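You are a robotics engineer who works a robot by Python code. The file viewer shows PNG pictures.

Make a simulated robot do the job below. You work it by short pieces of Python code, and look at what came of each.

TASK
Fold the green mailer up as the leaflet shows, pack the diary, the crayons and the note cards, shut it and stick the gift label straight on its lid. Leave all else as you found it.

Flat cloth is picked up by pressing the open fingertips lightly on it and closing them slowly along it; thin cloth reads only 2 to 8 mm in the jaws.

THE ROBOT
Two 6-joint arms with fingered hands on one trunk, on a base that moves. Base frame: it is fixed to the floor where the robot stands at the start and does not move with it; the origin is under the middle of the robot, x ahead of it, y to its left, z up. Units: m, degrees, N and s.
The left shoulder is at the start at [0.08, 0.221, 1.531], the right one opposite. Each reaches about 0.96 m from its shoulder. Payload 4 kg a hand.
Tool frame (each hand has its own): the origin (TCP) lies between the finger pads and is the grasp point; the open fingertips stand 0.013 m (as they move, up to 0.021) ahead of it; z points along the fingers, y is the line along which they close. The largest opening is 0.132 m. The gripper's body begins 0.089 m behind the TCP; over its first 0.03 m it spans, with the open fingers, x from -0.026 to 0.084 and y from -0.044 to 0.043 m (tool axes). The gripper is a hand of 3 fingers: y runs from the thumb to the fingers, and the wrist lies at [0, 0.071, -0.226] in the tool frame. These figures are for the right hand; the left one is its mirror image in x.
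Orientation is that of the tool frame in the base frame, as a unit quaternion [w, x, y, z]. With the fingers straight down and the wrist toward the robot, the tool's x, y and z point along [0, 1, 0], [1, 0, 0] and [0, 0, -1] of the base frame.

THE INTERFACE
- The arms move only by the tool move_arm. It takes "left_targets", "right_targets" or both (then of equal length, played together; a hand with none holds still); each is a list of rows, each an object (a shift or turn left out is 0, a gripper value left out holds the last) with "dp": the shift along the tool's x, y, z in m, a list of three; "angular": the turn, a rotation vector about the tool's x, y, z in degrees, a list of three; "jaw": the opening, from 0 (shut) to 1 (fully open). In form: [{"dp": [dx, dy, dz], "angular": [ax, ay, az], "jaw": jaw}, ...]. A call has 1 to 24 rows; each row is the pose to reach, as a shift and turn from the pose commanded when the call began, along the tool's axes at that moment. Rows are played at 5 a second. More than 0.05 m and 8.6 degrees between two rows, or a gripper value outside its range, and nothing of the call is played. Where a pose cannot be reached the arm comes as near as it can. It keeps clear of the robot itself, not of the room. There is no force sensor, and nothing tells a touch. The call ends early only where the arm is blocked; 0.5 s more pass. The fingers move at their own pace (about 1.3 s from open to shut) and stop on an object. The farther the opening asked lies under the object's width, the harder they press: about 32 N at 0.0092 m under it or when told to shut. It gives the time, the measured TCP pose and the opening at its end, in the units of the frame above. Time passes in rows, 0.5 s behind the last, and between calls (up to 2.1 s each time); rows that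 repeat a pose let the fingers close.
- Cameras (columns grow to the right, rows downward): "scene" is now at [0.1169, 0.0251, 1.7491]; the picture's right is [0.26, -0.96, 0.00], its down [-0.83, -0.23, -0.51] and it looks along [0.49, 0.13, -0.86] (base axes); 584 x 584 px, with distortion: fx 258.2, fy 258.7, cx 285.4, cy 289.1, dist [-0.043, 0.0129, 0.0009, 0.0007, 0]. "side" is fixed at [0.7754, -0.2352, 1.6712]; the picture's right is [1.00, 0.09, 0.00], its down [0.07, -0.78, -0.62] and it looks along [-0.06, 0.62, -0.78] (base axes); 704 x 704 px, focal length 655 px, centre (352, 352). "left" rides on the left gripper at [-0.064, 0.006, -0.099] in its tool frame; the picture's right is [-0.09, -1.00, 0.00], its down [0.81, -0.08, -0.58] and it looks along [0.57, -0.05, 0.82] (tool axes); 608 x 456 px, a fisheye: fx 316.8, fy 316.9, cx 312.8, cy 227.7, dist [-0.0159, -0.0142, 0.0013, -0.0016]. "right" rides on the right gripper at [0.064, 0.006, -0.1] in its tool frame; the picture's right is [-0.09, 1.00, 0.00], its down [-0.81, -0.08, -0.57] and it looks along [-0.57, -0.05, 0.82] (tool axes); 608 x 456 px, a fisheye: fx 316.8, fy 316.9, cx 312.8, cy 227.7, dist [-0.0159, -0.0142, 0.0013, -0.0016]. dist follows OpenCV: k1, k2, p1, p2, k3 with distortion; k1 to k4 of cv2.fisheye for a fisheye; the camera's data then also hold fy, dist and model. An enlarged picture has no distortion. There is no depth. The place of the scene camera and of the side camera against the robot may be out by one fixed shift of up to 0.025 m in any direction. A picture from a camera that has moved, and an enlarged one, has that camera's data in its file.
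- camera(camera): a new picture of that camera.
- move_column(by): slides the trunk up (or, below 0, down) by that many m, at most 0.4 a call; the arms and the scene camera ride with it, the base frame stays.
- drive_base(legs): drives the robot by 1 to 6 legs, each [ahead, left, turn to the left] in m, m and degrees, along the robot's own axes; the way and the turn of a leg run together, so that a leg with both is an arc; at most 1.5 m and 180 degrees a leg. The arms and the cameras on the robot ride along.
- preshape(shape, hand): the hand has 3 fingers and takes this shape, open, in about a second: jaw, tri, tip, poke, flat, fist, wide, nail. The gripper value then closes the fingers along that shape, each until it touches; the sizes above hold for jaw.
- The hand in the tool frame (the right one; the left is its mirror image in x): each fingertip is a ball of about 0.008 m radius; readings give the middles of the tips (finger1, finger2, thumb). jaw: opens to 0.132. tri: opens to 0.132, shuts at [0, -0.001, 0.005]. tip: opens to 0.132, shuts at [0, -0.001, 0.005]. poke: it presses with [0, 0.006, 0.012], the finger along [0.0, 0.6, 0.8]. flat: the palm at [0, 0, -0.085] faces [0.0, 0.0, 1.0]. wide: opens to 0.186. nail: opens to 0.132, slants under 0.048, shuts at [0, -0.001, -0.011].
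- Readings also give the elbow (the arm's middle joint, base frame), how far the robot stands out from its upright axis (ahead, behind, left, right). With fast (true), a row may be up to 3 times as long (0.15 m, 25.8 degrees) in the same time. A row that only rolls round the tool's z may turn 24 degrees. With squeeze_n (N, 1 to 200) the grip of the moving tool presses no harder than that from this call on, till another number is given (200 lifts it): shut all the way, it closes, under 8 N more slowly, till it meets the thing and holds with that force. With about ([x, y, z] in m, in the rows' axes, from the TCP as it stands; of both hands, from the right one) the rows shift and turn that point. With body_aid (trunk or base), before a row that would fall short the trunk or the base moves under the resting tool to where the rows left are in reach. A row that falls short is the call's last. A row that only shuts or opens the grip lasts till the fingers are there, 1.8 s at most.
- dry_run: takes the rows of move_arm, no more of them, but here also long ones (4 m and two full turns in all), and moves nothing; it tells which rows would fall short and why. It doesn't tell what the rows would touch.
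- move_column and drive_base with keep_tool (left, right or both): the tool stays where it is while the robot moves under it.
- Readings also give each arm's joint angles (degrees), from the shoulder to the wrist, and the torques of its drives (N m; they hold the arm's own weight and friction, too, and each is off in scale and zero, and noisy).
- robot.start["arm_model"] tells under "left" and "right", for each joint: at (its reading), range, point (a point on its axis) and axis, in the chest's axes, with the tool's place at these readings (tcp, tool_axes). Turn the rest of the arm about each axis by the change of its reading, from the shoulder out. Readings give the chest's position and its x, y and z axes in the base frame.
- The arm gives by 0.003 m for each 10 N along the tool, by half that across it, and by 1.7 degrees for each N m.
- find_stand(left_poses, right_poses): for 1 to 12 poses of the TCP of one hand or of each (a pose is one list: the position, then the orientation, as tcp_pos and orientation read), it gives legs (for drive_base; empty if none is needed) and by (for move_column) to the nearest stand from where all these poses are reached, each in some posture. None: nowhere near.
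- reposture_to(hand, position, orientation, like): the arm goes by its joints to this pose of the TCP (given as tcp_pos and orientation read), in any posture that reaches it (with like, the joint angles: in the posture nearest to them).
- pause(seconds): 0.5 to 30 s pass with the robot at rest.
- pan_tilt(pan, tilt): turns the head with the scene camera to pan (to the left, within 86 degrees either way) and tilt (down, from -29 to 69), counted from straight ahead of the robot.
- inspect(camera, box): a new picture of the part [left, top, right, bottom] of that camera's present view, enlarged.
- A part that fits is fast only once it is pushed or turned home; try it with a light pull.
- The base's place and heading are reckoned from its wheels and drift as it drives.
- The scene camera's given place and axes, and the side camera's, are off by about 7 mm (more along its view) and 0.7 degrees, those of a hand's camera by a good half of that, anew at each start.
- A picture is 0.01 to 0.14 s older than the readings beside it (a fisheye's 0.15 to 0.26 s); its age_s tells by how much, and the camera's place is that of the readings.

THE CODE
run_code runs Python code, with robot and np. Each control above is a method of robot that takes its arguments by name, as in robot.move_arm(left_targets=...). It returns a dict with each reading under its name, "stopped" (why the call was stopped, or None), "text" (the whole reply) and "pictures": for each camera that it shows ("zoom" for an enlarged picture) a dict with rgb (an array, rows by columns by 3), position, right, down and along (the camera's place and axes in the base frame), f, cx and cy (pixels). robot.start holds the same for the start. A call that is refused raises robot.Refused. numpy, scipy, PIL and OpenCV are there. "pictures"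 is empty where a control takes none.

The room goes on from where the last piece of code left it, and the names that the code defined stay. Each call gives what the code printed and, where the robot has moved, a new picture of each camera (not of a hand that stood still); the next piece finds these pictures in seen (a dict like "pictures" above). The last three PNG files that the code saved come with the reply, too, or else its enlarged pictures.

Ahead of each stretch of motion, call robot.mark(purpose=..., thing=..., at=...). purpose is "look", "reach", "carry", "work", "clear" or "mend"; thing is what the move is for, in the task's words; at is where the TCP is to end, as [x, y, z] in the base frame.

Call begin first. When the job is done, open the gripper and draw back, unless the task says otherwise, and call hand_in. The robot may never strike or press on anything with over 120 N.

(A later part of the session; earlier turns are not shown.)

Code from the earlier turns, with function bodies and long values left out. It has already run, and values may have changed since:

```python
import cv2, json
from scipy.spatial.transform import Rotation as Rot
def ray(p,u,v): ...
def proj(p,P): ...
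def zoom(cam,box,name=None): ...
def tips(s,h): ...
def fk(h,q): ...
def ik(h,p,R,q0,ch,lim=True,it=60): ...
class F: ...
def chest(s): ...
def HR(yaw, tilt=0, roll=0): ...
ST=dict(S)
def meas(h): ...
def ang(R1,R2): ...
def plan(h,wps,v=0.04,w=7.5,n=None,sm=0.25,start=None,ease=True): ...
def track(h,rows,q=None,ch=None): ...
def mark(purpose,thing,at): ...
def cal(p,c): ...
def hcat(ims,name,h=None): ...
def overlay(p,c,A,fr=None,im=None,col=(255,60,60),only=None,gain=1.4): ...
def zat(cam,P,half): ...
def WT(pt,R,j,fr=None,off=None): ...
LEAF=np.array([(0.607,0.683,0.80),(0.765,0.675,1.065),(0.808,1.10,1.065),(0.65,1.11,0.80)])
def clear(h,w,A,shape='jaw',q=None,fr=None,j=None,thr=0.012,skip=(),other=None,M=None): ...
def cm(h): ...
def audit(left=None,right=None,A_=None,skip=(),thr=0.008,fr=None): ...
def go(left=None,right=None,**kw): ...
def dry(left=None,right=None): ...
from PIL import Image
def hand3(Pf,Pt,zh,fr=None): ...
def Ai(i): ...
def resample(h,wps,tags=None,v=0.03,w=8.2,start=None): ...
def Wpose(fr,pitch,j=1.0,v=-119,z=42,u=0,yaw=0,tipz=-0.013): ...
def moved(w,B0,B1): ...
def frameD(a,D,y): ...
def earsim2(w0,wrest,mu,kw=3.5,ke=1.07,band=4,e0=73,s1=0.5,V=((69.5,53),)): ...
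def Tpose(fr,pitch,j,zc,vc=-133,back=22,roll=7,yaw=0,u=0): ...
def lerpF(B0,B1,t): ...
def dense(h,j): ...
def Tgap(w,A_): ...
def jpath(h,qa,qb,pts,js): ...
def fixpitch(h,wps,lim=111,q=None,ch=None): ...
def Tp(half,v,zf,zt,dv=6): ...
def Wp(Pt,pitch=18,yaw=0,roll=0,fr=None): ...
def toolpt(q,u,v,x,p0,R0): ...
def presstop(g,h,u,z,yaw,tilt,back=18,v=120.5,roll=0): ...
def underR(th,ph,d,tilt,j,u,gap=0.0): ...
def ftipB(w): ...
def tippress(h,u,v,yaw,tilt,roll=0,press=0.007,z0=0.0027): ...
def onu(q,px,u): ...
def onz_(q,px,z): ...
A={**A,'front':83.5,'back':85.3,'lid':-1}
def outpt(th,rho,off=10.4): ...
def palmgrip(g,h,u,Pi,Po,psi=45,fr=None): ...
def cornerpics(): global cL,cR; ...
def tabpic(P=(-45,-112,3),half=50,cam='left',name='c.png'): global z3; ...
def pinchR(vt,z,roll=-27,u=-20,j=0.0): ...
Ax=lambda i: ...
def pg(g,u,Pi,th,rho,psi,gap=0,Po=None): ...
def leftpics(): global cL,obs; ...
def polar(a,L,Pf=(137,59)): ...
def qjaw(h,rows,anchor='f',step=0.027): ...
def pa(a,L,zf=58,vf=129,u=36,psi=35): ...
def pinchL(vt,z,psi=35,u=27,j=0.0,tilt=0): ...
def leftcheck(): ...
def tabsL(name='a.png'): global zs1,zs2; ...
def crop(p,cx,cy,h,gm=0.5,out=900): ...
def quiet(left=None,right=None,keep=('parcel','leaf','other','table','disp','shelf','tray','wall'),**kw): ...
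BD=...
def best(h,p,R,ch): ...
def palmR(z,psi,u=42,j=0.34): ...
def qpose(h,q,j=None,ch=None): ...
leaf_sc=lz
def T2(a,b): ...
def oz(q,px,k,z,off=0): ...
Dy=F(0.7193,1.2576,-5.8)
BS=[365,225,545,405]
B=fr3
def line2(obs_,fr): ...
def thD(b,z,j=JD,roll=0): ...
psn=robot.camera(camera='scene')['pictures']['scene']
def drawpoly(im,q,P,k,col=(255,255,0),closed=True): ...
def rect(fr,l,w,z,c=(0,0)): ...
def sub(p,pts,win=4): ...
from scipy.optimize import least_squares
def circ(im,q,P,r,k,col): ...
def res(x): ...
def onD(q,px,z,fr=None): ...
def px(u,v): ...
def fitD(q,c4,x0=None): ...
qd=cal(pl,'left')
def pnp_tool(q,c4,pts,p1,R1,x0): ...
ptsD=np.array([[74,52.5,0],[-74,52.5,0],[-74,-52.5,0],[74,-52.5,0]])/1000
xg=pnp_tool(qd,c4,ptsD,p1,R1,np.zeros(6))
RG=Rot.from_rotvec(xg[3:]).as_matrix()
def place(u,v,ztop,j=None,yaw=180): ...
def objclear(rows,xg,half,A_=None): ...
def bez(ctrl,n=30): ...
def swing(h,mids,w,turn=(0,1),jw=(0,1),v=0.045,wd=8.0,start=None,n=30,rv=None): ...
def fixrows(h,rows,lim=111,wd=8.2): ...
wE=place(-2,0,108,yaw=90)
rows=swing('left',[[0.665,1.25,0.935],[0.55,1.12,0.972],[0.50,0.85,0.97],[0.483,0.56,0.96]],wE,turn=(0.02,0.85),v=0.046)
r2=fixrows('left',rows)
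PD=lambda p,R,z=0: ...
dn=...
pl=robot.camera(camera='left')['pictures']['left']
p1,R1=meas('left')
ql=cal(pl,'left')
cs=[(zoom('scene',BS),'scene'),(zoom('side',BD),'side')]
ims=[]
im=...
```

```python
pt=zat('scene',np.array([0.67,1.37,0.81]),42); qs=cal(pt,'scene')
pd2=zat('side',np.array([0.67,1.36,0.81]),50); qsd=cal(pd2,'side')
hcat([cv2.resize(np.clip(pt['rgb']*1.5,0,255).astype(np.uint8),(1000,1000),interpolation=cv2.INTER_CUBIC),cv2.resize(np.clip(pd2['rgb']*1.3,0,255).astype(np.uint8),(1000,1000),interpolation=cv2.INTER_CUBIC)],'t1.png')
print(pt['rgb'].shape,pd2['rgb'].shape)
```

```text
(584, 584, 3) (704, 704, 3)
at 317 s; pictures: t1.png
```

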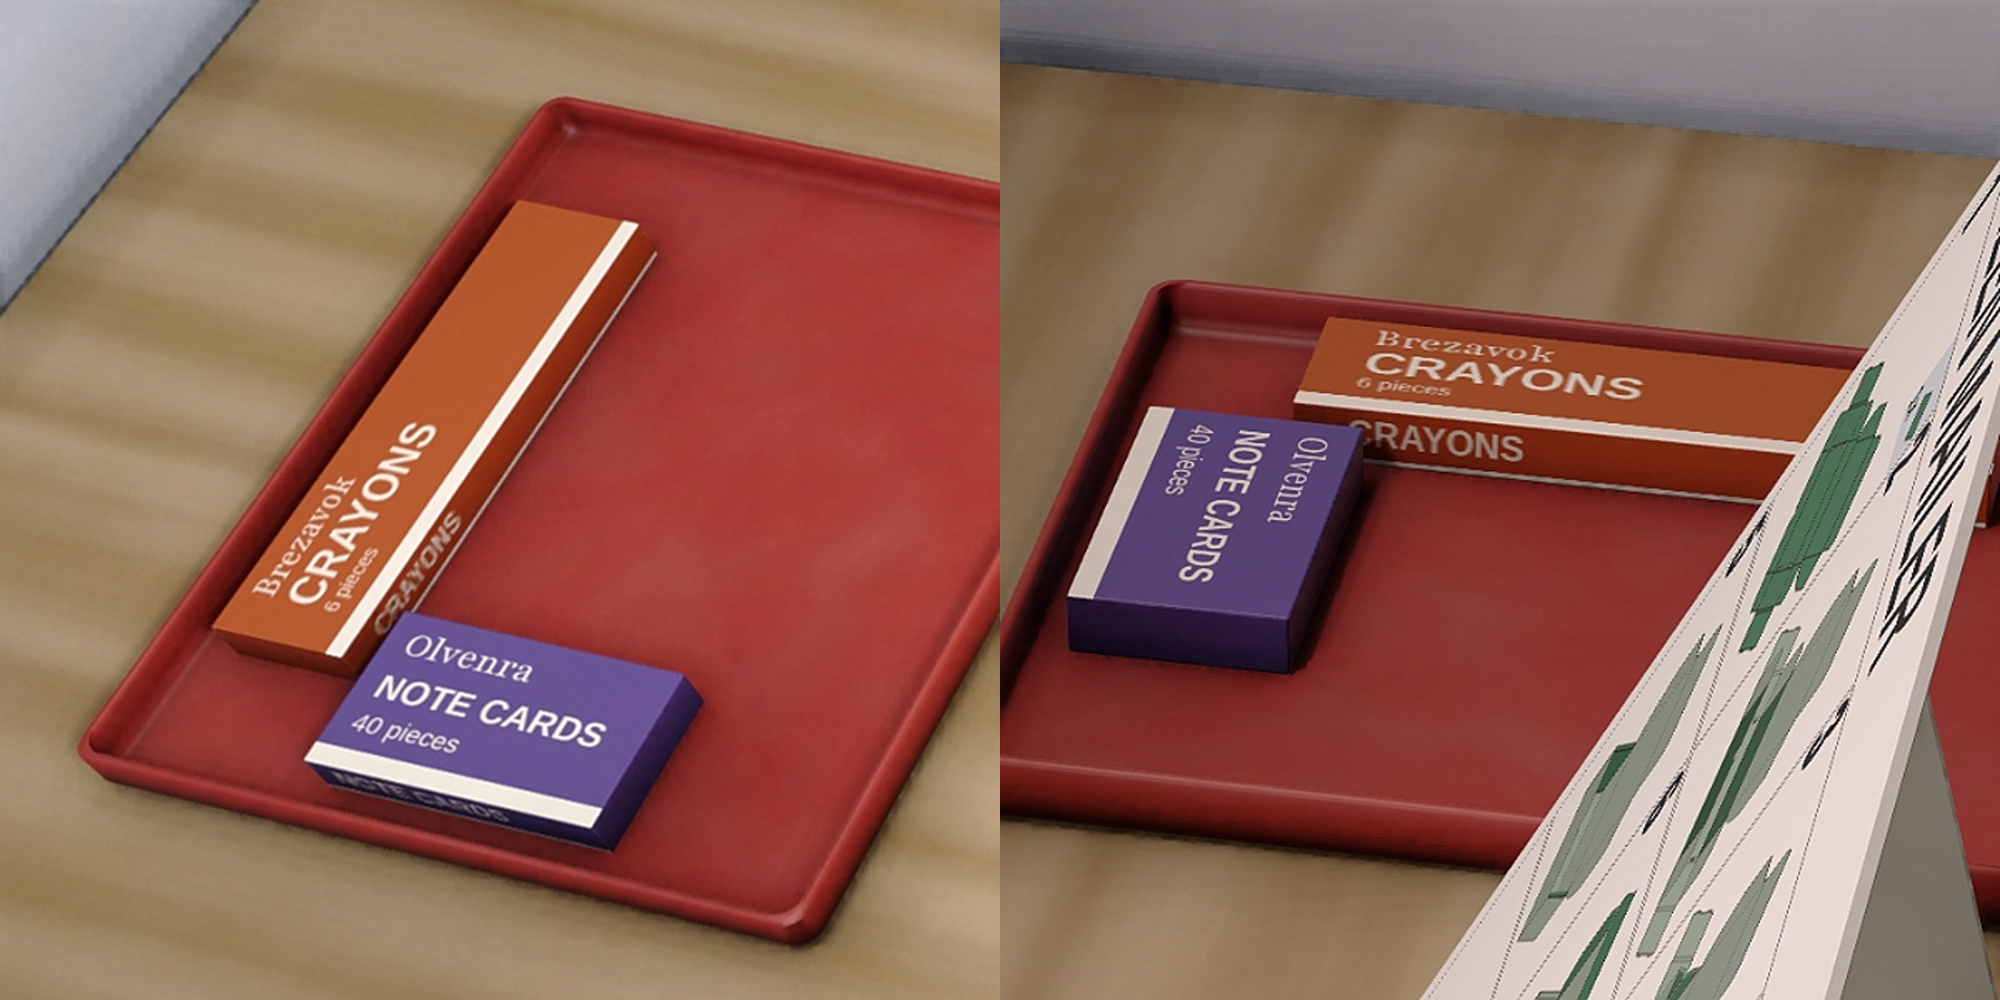

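```python
S=lambda u,v:(np.array([u,v])+0.5)*0.584-0.5
def hgt(top,bot,zb=6.3):
    P=Dy.P(onD(qs,S(*bot),zb)/1000); hs=np.arange(5,30,0.1); e=[np.linalg.norm(proj(qs,P+[0,0,h/1000])[0]-S(*top)) for h in hs]; return round(hs[np.argmin(e)],1),round(min(e),1)
print('crayon h',hgt((640,223),(658,254)),hgt((338,657),(357,683)),'cards h',hgt((683,674),(705,698)),hgt((594,829),(614,852)))
for nm,pts,z in(('cray',[(517,201),(640,223),(338,657),(212,631)],22.3),('cards',[(402,612),(683,674),(594,829),(303,759)],22.3),('rim outer',[(556,98),(82,742),(805,925)],16.5),('rim inner',[(562,108),(91,745),(795,912)],16.5)):
    print(nm,[onD(qs,S(*p),z)[:2].tolist() for p in pts])
# from the hand pictures
for z in (17,19.5):
    print(z,'lift view',[onD(qd,px(*p),z)[:2].tolist() for p in [(916,115),(1024,96),(1325,583),(1316,643)]])
```

```text
crayon h (np.float64(14.7), np.float64(1.0)) (np.float64(12.6), np.float64(2.4)) cards h (np.float64(14.1), np.float64(1.7)) (np.float64(13.1), np.float64(0.2))
cray [[45.7, 160.1], [47.3, 115.7], [-131.8, 116.3], [-133.0, 158.5]]
cards [[-112.3, 106.6], [-111.1, 12.8], [-166.5, 10.9], [-166.6, 106.2]]
rim outer [[95.5, 177.4], [-175.6, 178.4], [-177.6, -59.8]]
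rim inner [[91.8, 173.0], [-175.8, 175.1], [-174.4, -55.0]]
17 lift view [[49.1, 164.5], [49.7, 119.0], [-121.0, 14.0], [-164.6, 13.6]]
19.5 lift view [[49.1, 162.1], [49.7, 117.4], [-118.1, 14.2], [-160.9, 13.8]]
at 317 s; pictures: none, as the robot has not moved
```

```python
Cr=F(*Dy.P([-0.0425,0.1395,0])[:2],Dy.a+0.3)
def thC(b,z,j=0.40,a=0): return WT(np.array([a,b,z])/1000,HR(-90),j,Cr)
c=cm('left'); st=[c[0],c[1],0.85]
wE=thC(31,36)
upw=B.P([-0.008,0,0.10])
rv=Rot.from_matrix(wE[1]@st[1].T).as_rotvec(); print(np.degrees(rv))
if rv[2]>0: rv=rv*(1-2*np.pi/np.linalg.norm(rv))
r0=plan('left',[[B.P([-0.002,-0.003,0.05]),c[1],0.85]],v=0.022,start=st,ease=False)
rows=r0+swing('left',[B.P([-0.008,0,0.125]),[0.47,0.50,0.965],[0.47,0.80,0.975],[0.53,1.15,0.97],[0.66,1.37,0.93],wE[0]+[0,0,0.04]],wE,turn=(0.09,0.93),jw=(0.15,0.7),v=0.046,start=r0[-1],rv=rv,n=40)
r2=fixrows('left',rows)
for r,r_,(q,e) in zip(r2,r2,track('left',r2)): print(r[0].round(3),q.round(0)[[0,1,3,4,5,6]],round(np.degrees(np.arccos(-r[1][2,2])),1),round(r[2],2))
print(audit(left=r2,thr=0.015),dry(left=r2))
```

```text
[ 7.33223003e+00  7.05050335e-03 -1.79815693e+02]
[0.51  0.413 0.835] [-51.  35.  62.  23. -63. 136.] 4.7 0.85
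[0.508 0.413 0.851] [-51.  35.  64.  22. -65. 137.] 4.7 0.85
[0.506 0.415 0.866] [-51.  34.  67.  22. -68. 138.] 4.7 0.85
[0.5   0.428 0.904] [-51.  33.  76.  21. -75. 141.] 4.7 0.85
[0.491 0.459 0.935] [-50.  30.  87.  22. -83. 142.] 4.7 0.85
[0.483 0.498 0.95 ] [-48.  26.  96.  26. -91. 137.] 4.7 0.85
[0.477 0.54  0.958] [-45.  23. 103.  32. -99. 130.] 4.6 0.84
[0.474 0.582 0.963] [ -41.   20.  108.   37. -107.  124.] 4.6 0.81
[0.472 0.625 0.967] [ -36.   15.  116.   43. -111.  118.] 7.2 0.78
[0.472 0.667 0.969] [ -29.    7.  125.   47. -110.  111.] 14.3 0.75
[0.474 0.71  0.971] [ -22.   -0.  132.   52. -108.  102.] 21.6 0.72
[0.476 0.753 0.972] [ -13.   -8.  137.   55. -105.   93.] 29.0 0.69
[0.477 0.774 0.972] [  -8.  -12.  140.   56. -103.   88.] 32.7 0.67
[0.479 0.795 0.972] [  -3.  -16.  141.   57. -101.   82.] 36.4 0.65
[0.481 0.817 0.973] [  1. -20. 143.  57. -98.  75.] 40.4 0.64
[0.483 0.838 0.973] [  6. -24. 144.  58. -95.  68.] 44.6 0.62
[0.486 0.859 0.973] [  9. -30. 145.  56. -89.  58.] 50.2 0.61
[0.488 0.88  0.973] [ 12. -35. 145.  55. -81.  48.] 56.5 0.59
[0.489 0.887 0.973] [ 10. -38. 146.  51. -75.  42.] 60.5 0.59
[0.49  0.894 0.973] [  7. -41. 145.  47. -68.  37.] 65.0 0.58
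[0.491 0.902 0.972] [  4. -43. 144.  43. -61.  32.] 69.8 0.58
[0.492 0.909 0.972] [  2. -45. 143.  40. -52.  28.] 74.9 0.57
[0.493 0.916 0.972] [ -1. -47. 141.  36. -44.  24.] 80.2 0.57
[0.494 0.923 0.972] [ -3. -48. 139.  33. -36.  20.] 85.6 0.56
[0.495 0.926 0.972] [ -3. -48. 139.  28. -38.  17.] 87.2 0.56
[0.495 0.93  0.972] [ -2. -48. 139.  23. -38.  13.] 88.6 0.56
[0.496 0.933 0.972] [ -1. -48. 139.  18. -39.  10.] 89.8 0.56
[0.496 0.937 0.972] [ -1. -48. 139.  13. -39.   6.] 90.8 0.55
[0.497 0.94  0.972] [  0. -48. 138.   9. -39.   2.] 91.6 0.55
[0.498 0.944 0.972] [  1. -48. 138.   4. -39.  -2.] 92.2 0.55
[0.498 0.947 0.972] [  2. -48. 138.  -0. -38.  -7.] 92.5 0.55
[0.499 0.951 0.972] [  3. -48. 138.  -4. -36. -11.] 92.5 0.54
[0.499 0.954 0.972] [  5. -48. 137.  -8. -35. -16.] 92.3 0.54
[0.5   0.958 0.972] [  6. -48. 137. -12. -33. -21.] 91.8 0.54
[0.501 0.961 0.972] [  8. -48. 137. -15. -30. -26.] 91.0 0.53
[0.501 0.965 0.972] [ 10. -47. 136. -18. -27. -31.] 90.1 0.53
[0.503 0.972 0.971] [  8. -47. 139. -24. -35. -34.] 83.8 0.53
[0.504 0.979 0.971] [  6. -45. 142. -29. -44. -36.] 77.7 0.52
[0.505 0.986 0.971] [  3. -44. 144. -34. -52. -39.] 71.6 0.52
[0.507 0.993 0.971] [ -1. -41. 145. -39. -61. -43.] 65.9 0.51
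[0.508 1.    0.971] [ -4. -38. 146. -44. -69. -48.] 60.5 0.51
[0.509 1.007 0.971] [ -7. -35. 146. -49. -76. -54.] 55.5 0.5
[0.513 1.021 0.97 ] [ -6. -31. 146. -50. -82. -61.] 50.6 0.49
[0.516 1.035 0.969] [ -5. -27. 145. -52. -88. -68.] 46.0 0.48
[0.519 1.048 0.969] [ -4. -22. 143. -54. -93. -74.] 41.7 0.47
[0.524 1.069 0.968] [  0. -17. 141. -54. -96. -81.] 37.3 0.46
[0.53  1.09  0.967] [   4.  -13.  139.  -54. -100.  -88.] 33.1 0.44
[0.536 1.11  0.965] [   8.   -8.  136.  -53. -102.  -93.] 29.2 0.43
[0.542 1.13  0.964] [  12.   -4.  133.  -53. -104.  -97.] 25.4 0.41
[0.557 1.17  0.96 ] [  19.    4.  125.  -50. -108. -105.] 18.0 0.4
[0.574 1.21  0.956] [  26.   12.  116.  -47. -110. -111.] 10.4 0.4
[0.592 1.248 0.95 ] [  31.   20.  104.  -43. -111. -115.] 2.5 0.4
[0.612 1.285 0.942] [  34.   25.   95.  -39. -105. -120.] 0.8 0.4
[0.633 1.32  0.932] [  37.   28.   88.  -36.  -97. -125.] 0.5 0.4
[0.656 1.354 0.917] [  39.   32.   80.  -32.  -87. -130.] 0.2 0.4
[0.678 1.382 0.892] [  40.   36.   68.  -30.  -78. -130.] 0.0 0.4
[0.689 1.395 0.856] [  41.   39.   57.  -31.  -71. -126.] 0.0 0.4
[0.691 1.397 0.841] [  41.   39.   54.  -32.  -68. -125.] 0.0 0.4
left 58 rows; min margin 1 err 0.0 min elbow 54.0 max step 12.0 end [  41.   39.   54.  -32.  -68. -125.]
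  near (mm,row): {'l:cam/lid': (12, 0), 'l:ttip/parcel': (9, 28), 'l:thumb/parcel': (-2, 28)}
  LIMIT left
False True
at 317 s; pictures: scene, side
```

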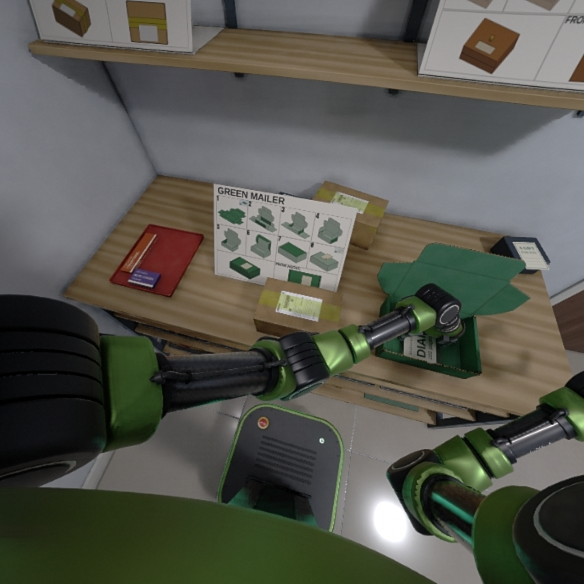

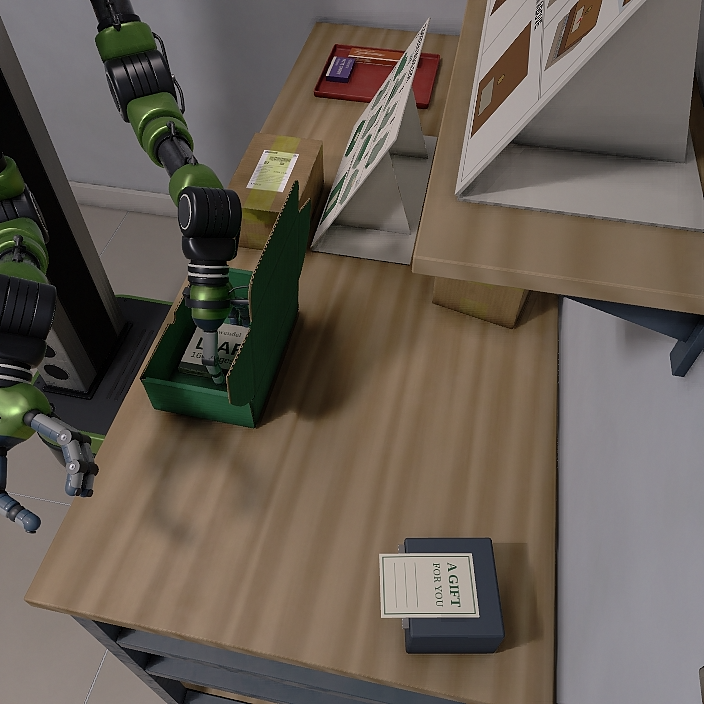

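```python
WO=np.array([0,0.071,-0.226])
def wswing(h,mids,w,like,start=None,q0=None,turn=(0,1),jw=(0,1),bump=(0,0,0),n=40,v=0.046,wd=8.2):
    ch=chest(ST); c,C=ch; st=start or cm(h)
    qa=ik(h,st[0],st[1],ST[h+'_joint angles'] if q0 is None else q0,ch,lim=False)[0]; qb=ik(h,w[0],w[1],like,ch,lim=False)[0]
    Pw=bez([st[0]+st[1]@WO]+list(mids)+[w[0]+w[1]@WO],n); f=lambda t,a,b:np.clip((t-a)/(b-a),0,1)
    q=qa.copy(); wps=[]; j1=st[2] if w[2] is None else w[2]
    def pose(q): p,R,_,_=fk(h,q); return c+C@p,C@R
    for i,t in enumerate(np.arange(1,n+1)/n):
        s=f(t,*turn); q[4:]=qa[4:]+(qb[4:]-qa[4:])*np.array([s,t,s])+np.array(bump)*np.sin(np.pi*t)
        def res(x):
            z=q.copy(); z[[0,1,3]]=x; p,R=pose(z); return p+R@WO-Pw[i]
        q[[0,1,3]]=least_squares(res,q[[0,1,3]]).x
        p,R=pose(q); wps.append([p,R,st[2]+(j1-st[2])*f(t,*jw)])
    wps[-1]=[w[0],w[1],j1]
    return plan(h,wps,v=v,w=wd,start=st,ease=False)
def table(h,rows):
    for r,(q,e) in zip(rows,track(h,rows)): print(r[0].round(3),q.round(0)[[0,1,3,4,5,6]],round(np.degrees(np.arccos(-r[1][2,2])),1),round(r[2],2))
r0=plan('left',[[B.P([-0.002,-0.003,0.05]),c[1],0.85],[B.P([-0.010,0.005,0.105]),c[1],0.85]],v=0.03,start=st,ease=False)
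wH=thC(31,70)
r1=wswing('left',[[0.47,0.58,1.19],[0.43,0.80,1.19],[0.47,1.10,1.19],[0.60,1.28,1.16]],wH,[41,39,0,54,-32,-68,-125],start=r0[-1],jw=(0.1,0.7),bump=(0,-18,0))
rows=r0+r1+plan('left',[wE],start=r1[-1],v=0.02,ease=False)
table('left',rows); print(audit(left=rows,thr=0.015),dry(left=rows))
```

```text
[0.508 0.414 0.848] [-51.  34.  64.  22. -65. 137.] 4.7 0.85
[0.505 0.418 0.877] [-52.  34.  70.  22. -70. 139.] 4.7 0.85
[0.501 0.422 0.906] [-52.  34.  75.  21. -74. 141.] 4.7 0.85
[0.517 0.435 0.922] [-51.  31.  81.  20. -76. 135.] 11.5 0.85
[0.534 0.45  0.938] [-50.  29.  87.  18. -77. 128.] 18.3 0.85
[0.549 0.468 0.955] [-49.  26.  93.  17. -79. 121.] 25.2 0.85
[0.564 0.489 0.972] [-48.  24.  99.  16. -80. 113.] 32.0 0.85
[0.578 0.513 0.989] [-47.  21. 104.  14. -82. 106.] 38.7 0.83
[0.591 0.539 1.005] [-45.  18. 109.  13. -83.  98.] 45.3 0.8
[0.602 0.568 1.021] [-43.  15. 114.  11. -84.  90.] 51.6 0.78
[0.613 0.6   1.035] [-41.  12. 119.   9. -86.  81.] 57.5 0.76
[0.622 0.635 1.049] [-38.   9. 123.   8. -87.  72.] 63.1 0.73
[0.631 0.673 1.06 ] [-34.   6. 127.   6. -88.  63.] 68.2 0.71
[0.639 0.714 1.07 ] [-30.   3. 131.   4. -89.  54.] 72.6 0.68
[0.647 0.758 1.078] [-25.   1. 134.   2. -90.  45.] 76.4 0.66
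[0.654 0.802 1.085] [-20.  -1. 137.   1. -91.  36.] 79.3 0.63
[0.66  0.846 1.089] [-15.  -3. 138.  -1. -92.  27.] 81.3 0.61
[0.665 0.891 1.092] [ -9.  -4. 139.  -3. -92.  18.] 82.7 0.58
[0.67  0.936 1.093] [ -3.  -4. 140.  -4. -92.  10.] 83.5 0.56
[0.674 0.981 1.093] [  3.  -4. 139.  -6. -92.   2.] 83.6 0.54
[0.678 1.026 1.091] [  9.  -3. 138.  -8. -92.  -7.] 83.0 0.51
[0.682 1.07  1.087] [ 15.  -2. 136.  -9. -91. -16.] 81.6 0.49
[0.686 1.114 1.08 ] [ 21.   0. 134. -11. -91. -25.] 79.4 0.46
[0.691 1.155 1.071] [ 25.   3. 130. -13. -90. -35.] 76.2 0.43
[0.695 1.191 1.06 ] [ 29.   5. 126. -15. -89. -44.] 72.2 0.41
[0.7   1.223 1.047] [ 32.   8. 122. -16. -88. -53.] 67.6 0.4
[0.703 1.252 1.032] [ 34.  11. 117. -18. -86. -61.] 62.5 0.4
[0.707 1.277 1.016] [ 36.  14. 113. -19. -85. -69.] 57.0 0.4
[0.709 1.299 0.999] [ 38.  17. 107. -21. -84. -77.] 51.2 0.4
[0.71  1.318 0.982] [ 39.  20. 102. -22. -82. -84.] 45.1 0.4
[0.711 1.336 0.964] [ 40.  22.  97. -24. -81. -91.] 38.9 0.4
[0.71  1.35  0.947] [ 40.  25.  91. -25. -80. -98.] 32.5 0.4
[0.708 1.363 0.931] [  41.   28.   85.  -26.  -78. -104.] 26.1 0.4
[0.705 1.374 0.915] [  41.   31.   79.  -27.  -77. -111.] 19.6 0.4
[0.701 1.383 0.901] [  41.   33.   73.  -29.  -76. -117.] 13.1 0.4
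[0.696 1.391 0.887] [  41.   36.   67.  -30.  -75. -122.] 6.6 0.4
[0.691 1.397 0.875] [  41.   39.   59.  -31.  -73. -128.] 0.0 0.4
[0.691 1.397 0.858] [  41.   39.   57.  -31.  -71. -126.] 0.0 0.4
[0.691 1.397 0.841] [  41.   39.   54.  -32.  -68. -125.] 0.0 0.4
left 39 rows; min margin 7 err 0.0 min elbow 54.0 max step 9.0 end [  41.   39.   54.  -32.  -68. -125.]
  near (mm,row): {'l:ftip/wingL': (3, 7), 'l:fing/wingL': (13, 7)}
True True
at 317 s; pictures: scene, side
```

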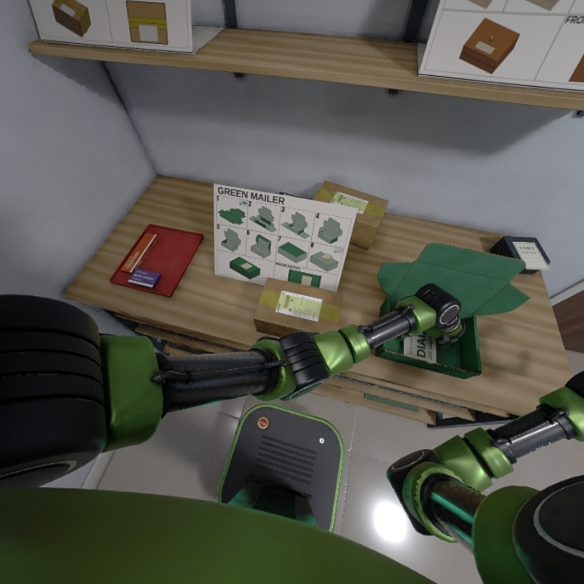

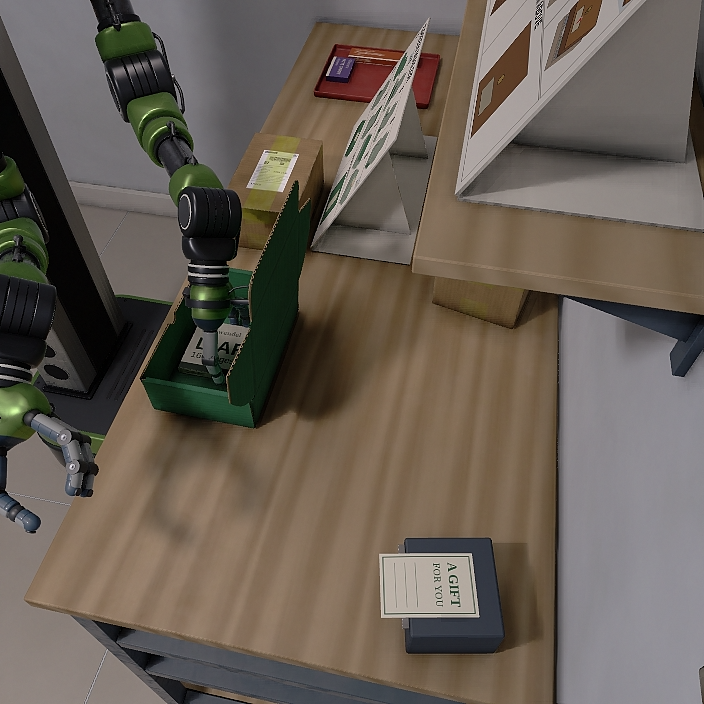

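```python
r1=wswing('left',[[0.44,0.57,1.18],[0.415,0.80,1.18],[0.46,1.10,1.18],[0.60,1.28,1.16]],wH,[41,39,0,54,-32,-68,-125],start=r0[-1],jw=(0.1,0.7),bump=(0,-33,0),turn=(0.03,1))
rows=r0+r1+plan('left',[wE],start=r1[-1],v=0.02,ease=False)
print(audit(left=rows,thr=0.03),dry(left=rows),len(rows)); print(LEAF)
p1,R1=meas('left'); pl=robot.camera(camera='left')['pictures']['left']; ql=cal(pl,'left')
MT={'position':np.array([-0.0662,0.0065,-0.108]),**{k:R1.T@np.array(ql[k]) for k in('right','down','along')}}
def camat(w,base=None):
    q=dict(ql); q['position']=w[0]+w[1]@MT['position']
    for k in('right','down','along'): q[k]=w[1]@MT[k]
    return q
def onleaf(q,px):
    o,d=ray(q,*px); n=np.cross(LEAF[1]-LEAF[0],LEAF[2]-LEAF[0]); return o+d*((LEAF[0]-o)@n)/(d@n)
PAN=onleaf(cal(psn,'scene'),(488/1.6,447/1.6)); print(PAN)
for i,r in enumerate(rows[:26]):
    q=camat(r); d=PAN-q['position']; t=(0.612-q['position'][0])/d[0]
    print(i,r[0].round(3),round(np.degrees(np.arccos(-r[1][2,2]))),q['position'].round(3),proj(q,PAN)[0].round(0),np.linalg.norm(d).round(3))
```

```text
left 37 rows; min margin 6 err 0.0 min elbow 54.0 max step 11.0 end [  41.   39.   54.  -32.  -68. -125.]
  near (mm,row): {'l:cam/lid': (15, 0), 'l:ttip/parcel': (52, 12), 'l:thumb/parcel': (58, 12), 'l:ttip/table': (27, 36), 'l:ftip/table': (27, 36)}
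True True 37
[[0.607 0.683 0.8  ]
 [0.765 0.675 1.065]
 [0.808 1.1   1.065]
 [0.65  1.11  0.8  ]]
[0.64687094 0.78645384 0.84906522]
0 [0.508 0.414 0.848] 5 [0.566 0.414 0.961] [-70. 102.] 0.397
1 [0.505 0.418 0.877] 5 [0.562 0.418 0.99 ] [-55.  88.] 0.404
2 [0.501 0.422 0.906] 5 [0.558 0.422 1.019] [-39.  75.] 0.412
3 [0.497 0.448 0.925] 9 [0.545 0.447 1.043] [-23.  84.] 0.404
4 [0.505 0.469 0.937] 15 [0.54  0.463 1.059] [ -2. 115.] 0.4
5 [0.515 0.491 0.948] 22 [0.535 0.481 1.072] [ 25. 147.] 0.395
6 [0.525 0.515 0.958] 28 [0.531 0.501 1.084] [ 58. 177.] 0.388
7 [0.535 0.543 0.969] 34 [0.526 0.524 1.094] [ 96. 204.] 0.379
8 [0.546 0.573 0.979] 39 [0.522 0.55  1.101] [140. 228.] 0.368
9 [0.557 0.607 0.989] 45 [0.518 0.578 1.106] [188. 245.] 0.355
10 [0.567 0.645 0.997] 50 [0.515 0.61  1.108] [243. 255.] 0.34
11 [0.577 0.686 1.005] 54 [0.514 0.646 1.107] [302. 253.] 0.323
12 [0.586 0.73  1.011] 58 [0.514 0.684 1.104] [362. 238.] 0.305
13 [0.595 0.774 1.015] 61 [0.515 0.723 1.099] [419. 208.] 0.29
14 [0.602 0.819 1.019] 63 [0.518 0.761 1.094] [470. 166.] 0.278
15 [0.608 0.864 1.021] 65 [0.521 0.8   1.088] [514. 112.] 0.271
16 [0.614 0.908 1.023] 66 [0.526 0.84  1.083] [546.  50.] 0.268
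17 [0.62  0.953 1.024] 66 [0.531 0.88  1.076] [562. -16.] 0.272
18 [0.626 0.998 1.025] 67 [0.536 0.921 1.07 ] [556. -79.] 0.281
19 [0.632 1.043 1.024] 67 [0.542 0.962 1.064] [ 524. -128.] 0.297
20 [0.638 1.088 1.023] 66 [0.548 1.006 1.056] [ 465. -152.] 0.318
21 [0.646 1.132 1.02 ] 64 [0.553 1.051 1.048] [ 388. -147.] 0.344
22 [0.655 1.173 1.014] 62 [0.559 1.095 1.04 ] [ 313. -124.] 0.373
23 [0.664 1.208 1.007] 59 [0.564 1.134 1.033] [ 249. -108.] 0.402
24 [0.672 1.238 0.998] 55 [0.569 1.17  1.026] [190. -99.] 0.429
25 [0.679 1.264 0.987] 51 [0.573 1.202 1.02 ] [133. -92.] 0.455
at 317 s; pictures: scene, side
```

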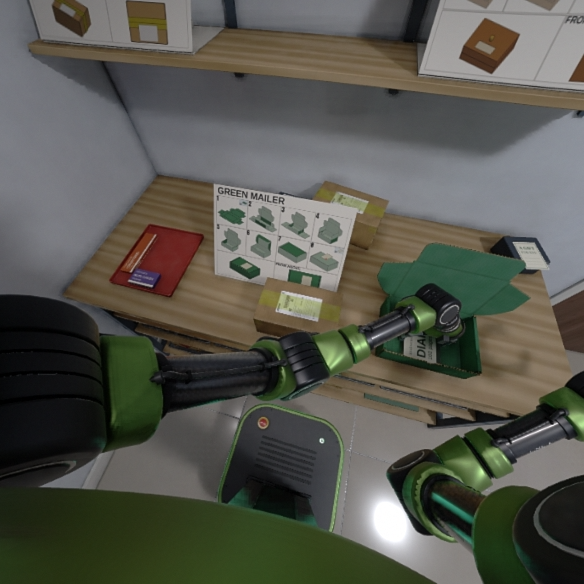

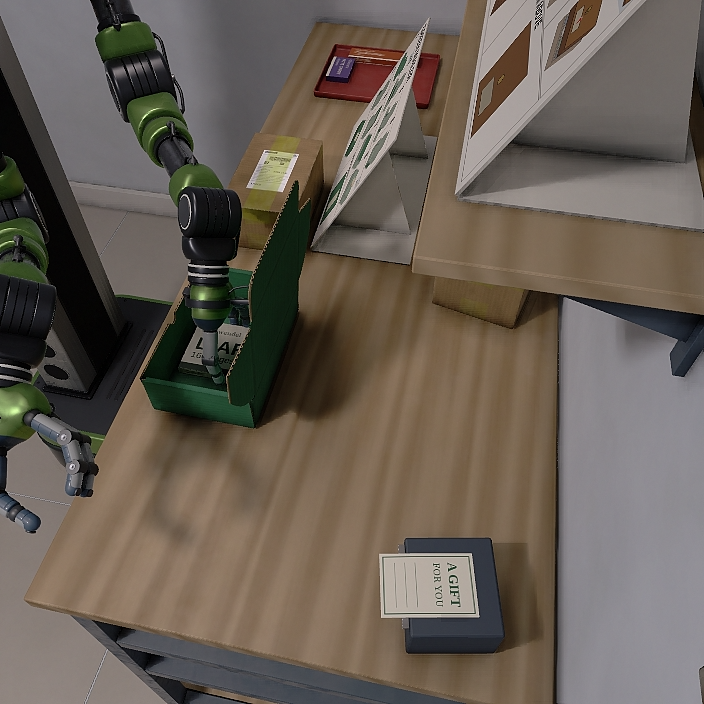

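```python
def rectify(p,c,s0,s1,t0,t1,k=5,L=None):
    L=LEAF if L is None else L; q=cal(p,c); e1=L[0]-L[3]; e1/=np.linalg.norm(e1); e2=L[1]-L[0]; e2-=e1*(e2@e1); e2/=np.linalg.norm(e2)
    ss,tt=np.meshgrid(np.arange(s0,s1,1/k),np.arange(t1,t0,-1/k)); X=L[0]+ss.reshape(-1,1)*e1/1000+tt.reshape(-1,1)*e2/1000
    uv=proj(q,X).astype(np.float32); return cv2.remap(p['rgb'],uv[:,0].reshape(ss.shape),uv[:,1].reshape(ss.shape),cv2.INTER_CUBIC)
z_sd=zat('side',np.array([0.655,0.80,0.86]),55); z_sc=zat('scene',np.array([0.68,0.84,0.90]),55)
Image.fromarray(np.clip(z_sd['rgb']*1.3,0,255).astype(np.uint8)).save('t1.png')
hcat([np.clip(rectify(z_sd,'side',-230,20,-15,130,k=3.5)*1.3,0,255).astype(np.uint8),np.clip(rectify(z_sc,'scene',-230,20,-15,130,k=3.5)*1.3,0,255).astype(np.uint8)],'t2.png')
Image.fromarray(np.clip(rectify(leaf_sc,'scene',-440,20,-15,320,k=3.5)*1.3,0,255).astype(np.uint8)).save('t3.png')
```

```text
at 317 s; pictures: t1.png, t2.png, t3.png
```

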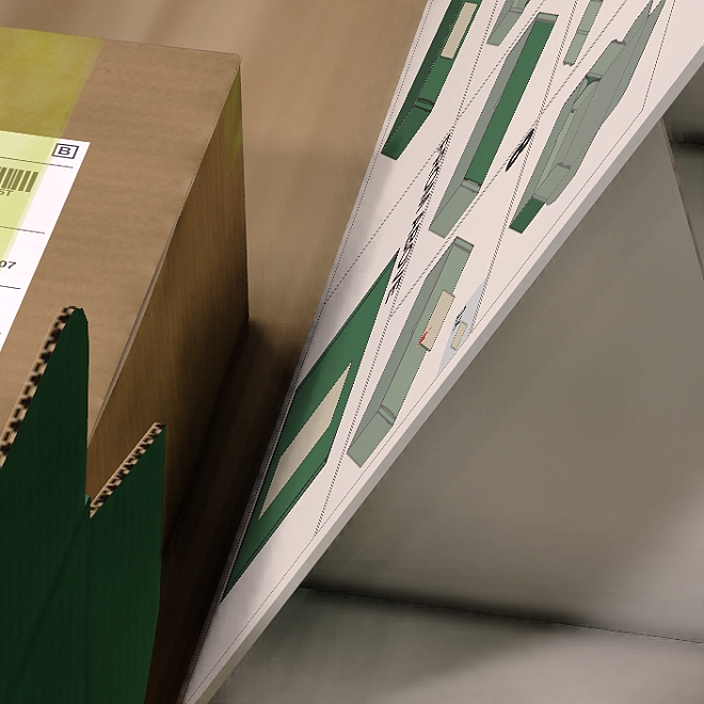

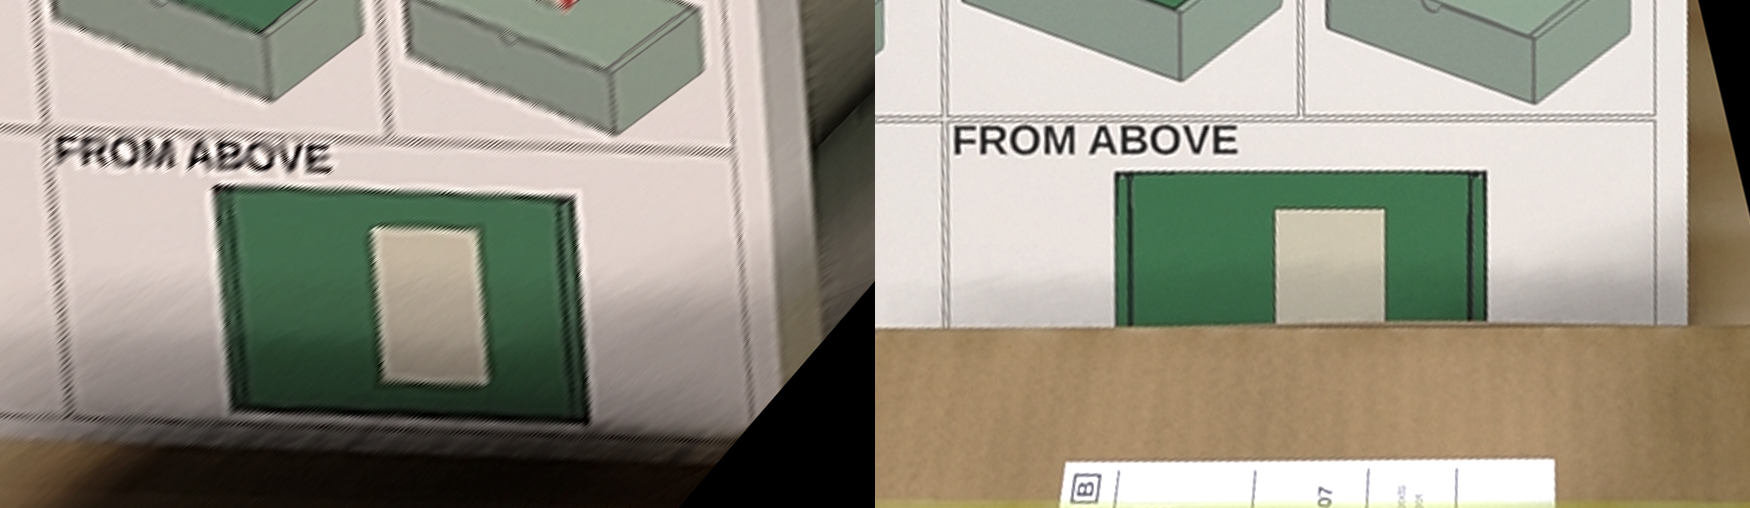

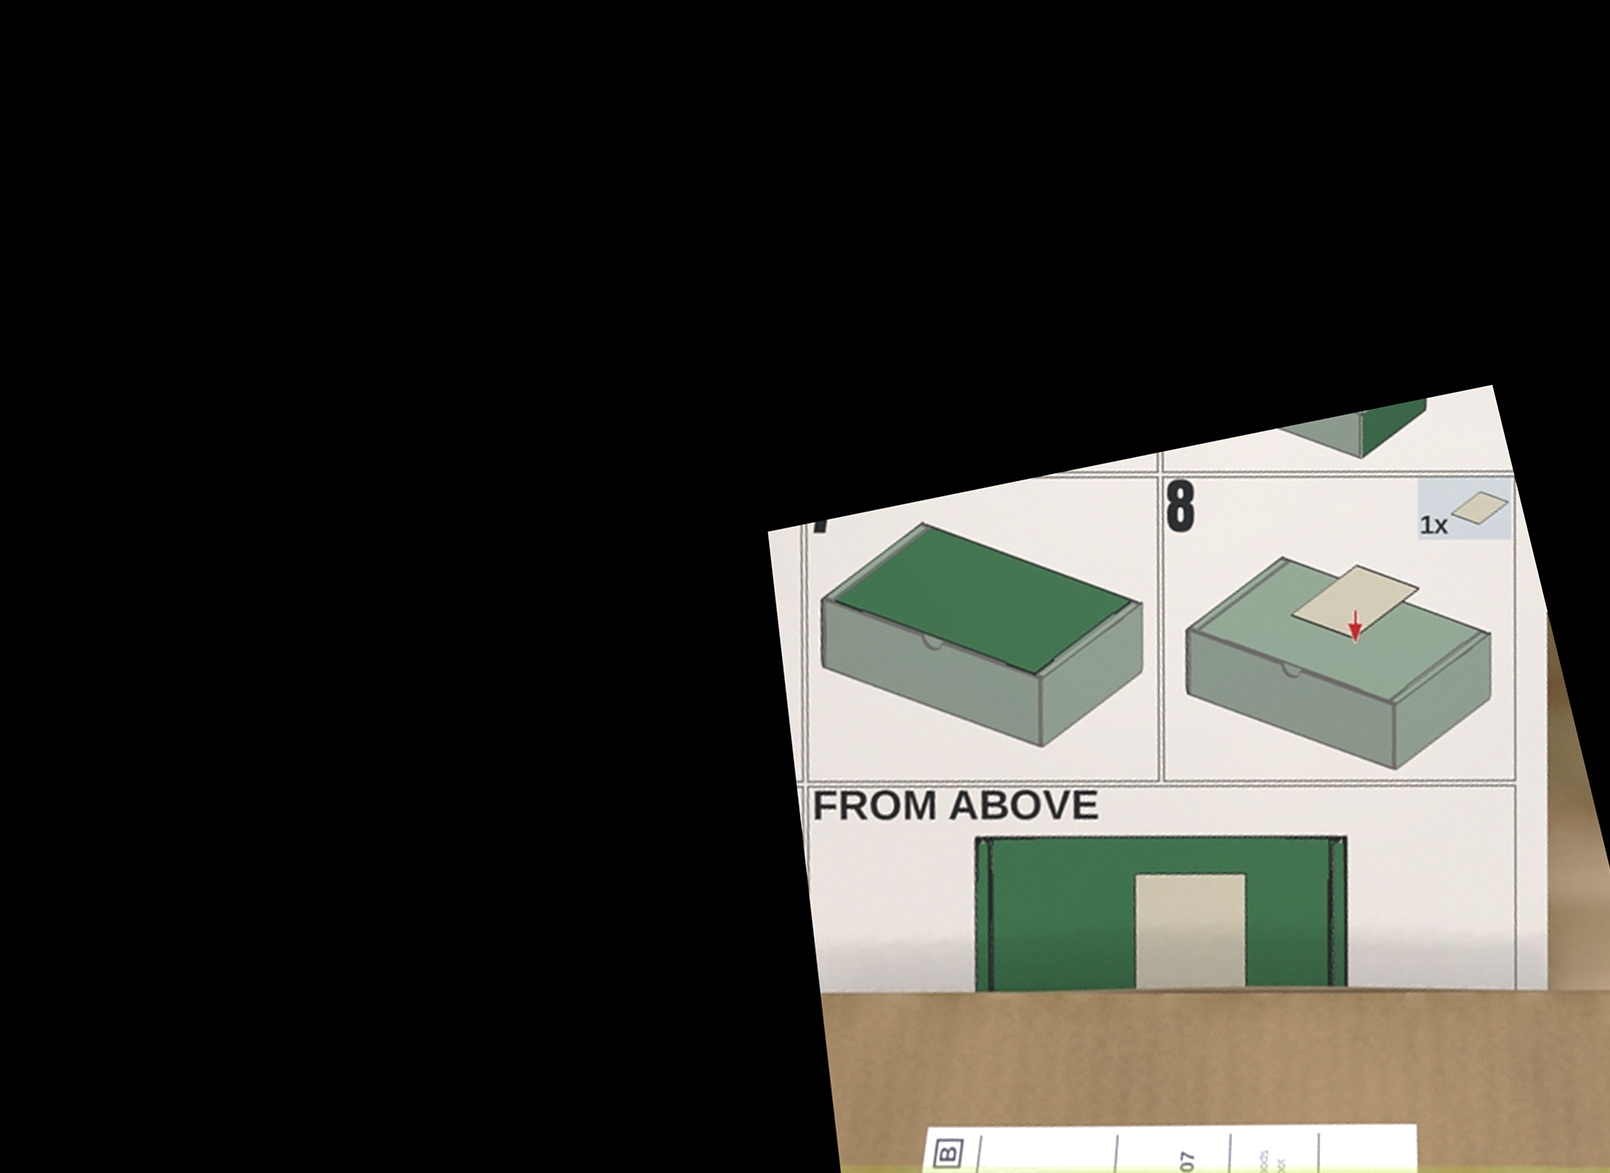

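```python
allr=[st]+rows; k0=len(allr)-24
mark('clear','the diary',allr[k0-1][0]); r=go(left=allr[:k0])
if go.ok:
    mark('reach','the crayons',allr[-1][0]); r=go(left=allr[k0:])
pl=robot.camera(camera='left')['pictures']['left']; p1,R1=meas('left'); ql=cal(pl,'left'); print('camtool',R1.T@(ql['position']-p1)*1000)
im=np.clip((pl['rgb']/255.)**0.7*255,0,255).astype(np.uint8); im=cv2.resize(im,None,fx=2.5,fy=2.5,interpolation=cv2.INTER_CUBIC)
qm=camat([p1,R1]); drawpoly(im,qm,rect(Cr,179,43.5,17.3),2.5)
for t,rr in zip(tips(ST,'left'),(0.008,0.008,0.0085)): circ(im,qm,t,rr,2.5,(0,255,255))
Image.fromarray(im).save('t1.png')
cs=[(zoom('scene',BS),'scene'),(zoom('side',BD),'side')]
hcat([overlay(p,c,A,only=('front','back','base')) for p,c in cs],'t2.png',h=900)
print((Cr.inv(tips(ST,'left'))*1000).round(1))
```

```text
left B [ 37.  321.7 210.3] err(mm,B) [-2.8  1.   0.6] ang 0.36 open 0.0904 q [ -33.    0.  132.    5. -102.   60.] tq [1.1 9.3 7.5 0.1 0.6 0.1]
   tips B [[66.6, 342.5, 250.4], [59.2, 361.4, 239.8], [19.5, 291.1, 170.6]]
left B [ 68.1 995.7  40.2] err(mm,B) [1.  0.8 0.2] ang 0.26 open 0.0524 q [  40.   39.   55.  -32.  -68. -125.] tq [ 1.3 19.2  9.4 -0.1  0.2  0.2]
   tips B [[57.0, 961.3, 35.1], [80.9, 962.1, 35.4], [67.8, 1030.9, 36.5]]
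camtool [ -66.26705763    7.00383038 -108.94594764]
[[-10.8 -37.4  35.1]
 [ 13.2 -37.   35.4]
 [  1.3  32.   36.5]]
at 328 s; pictures: scene, left, side, t1.png, t2.png
```

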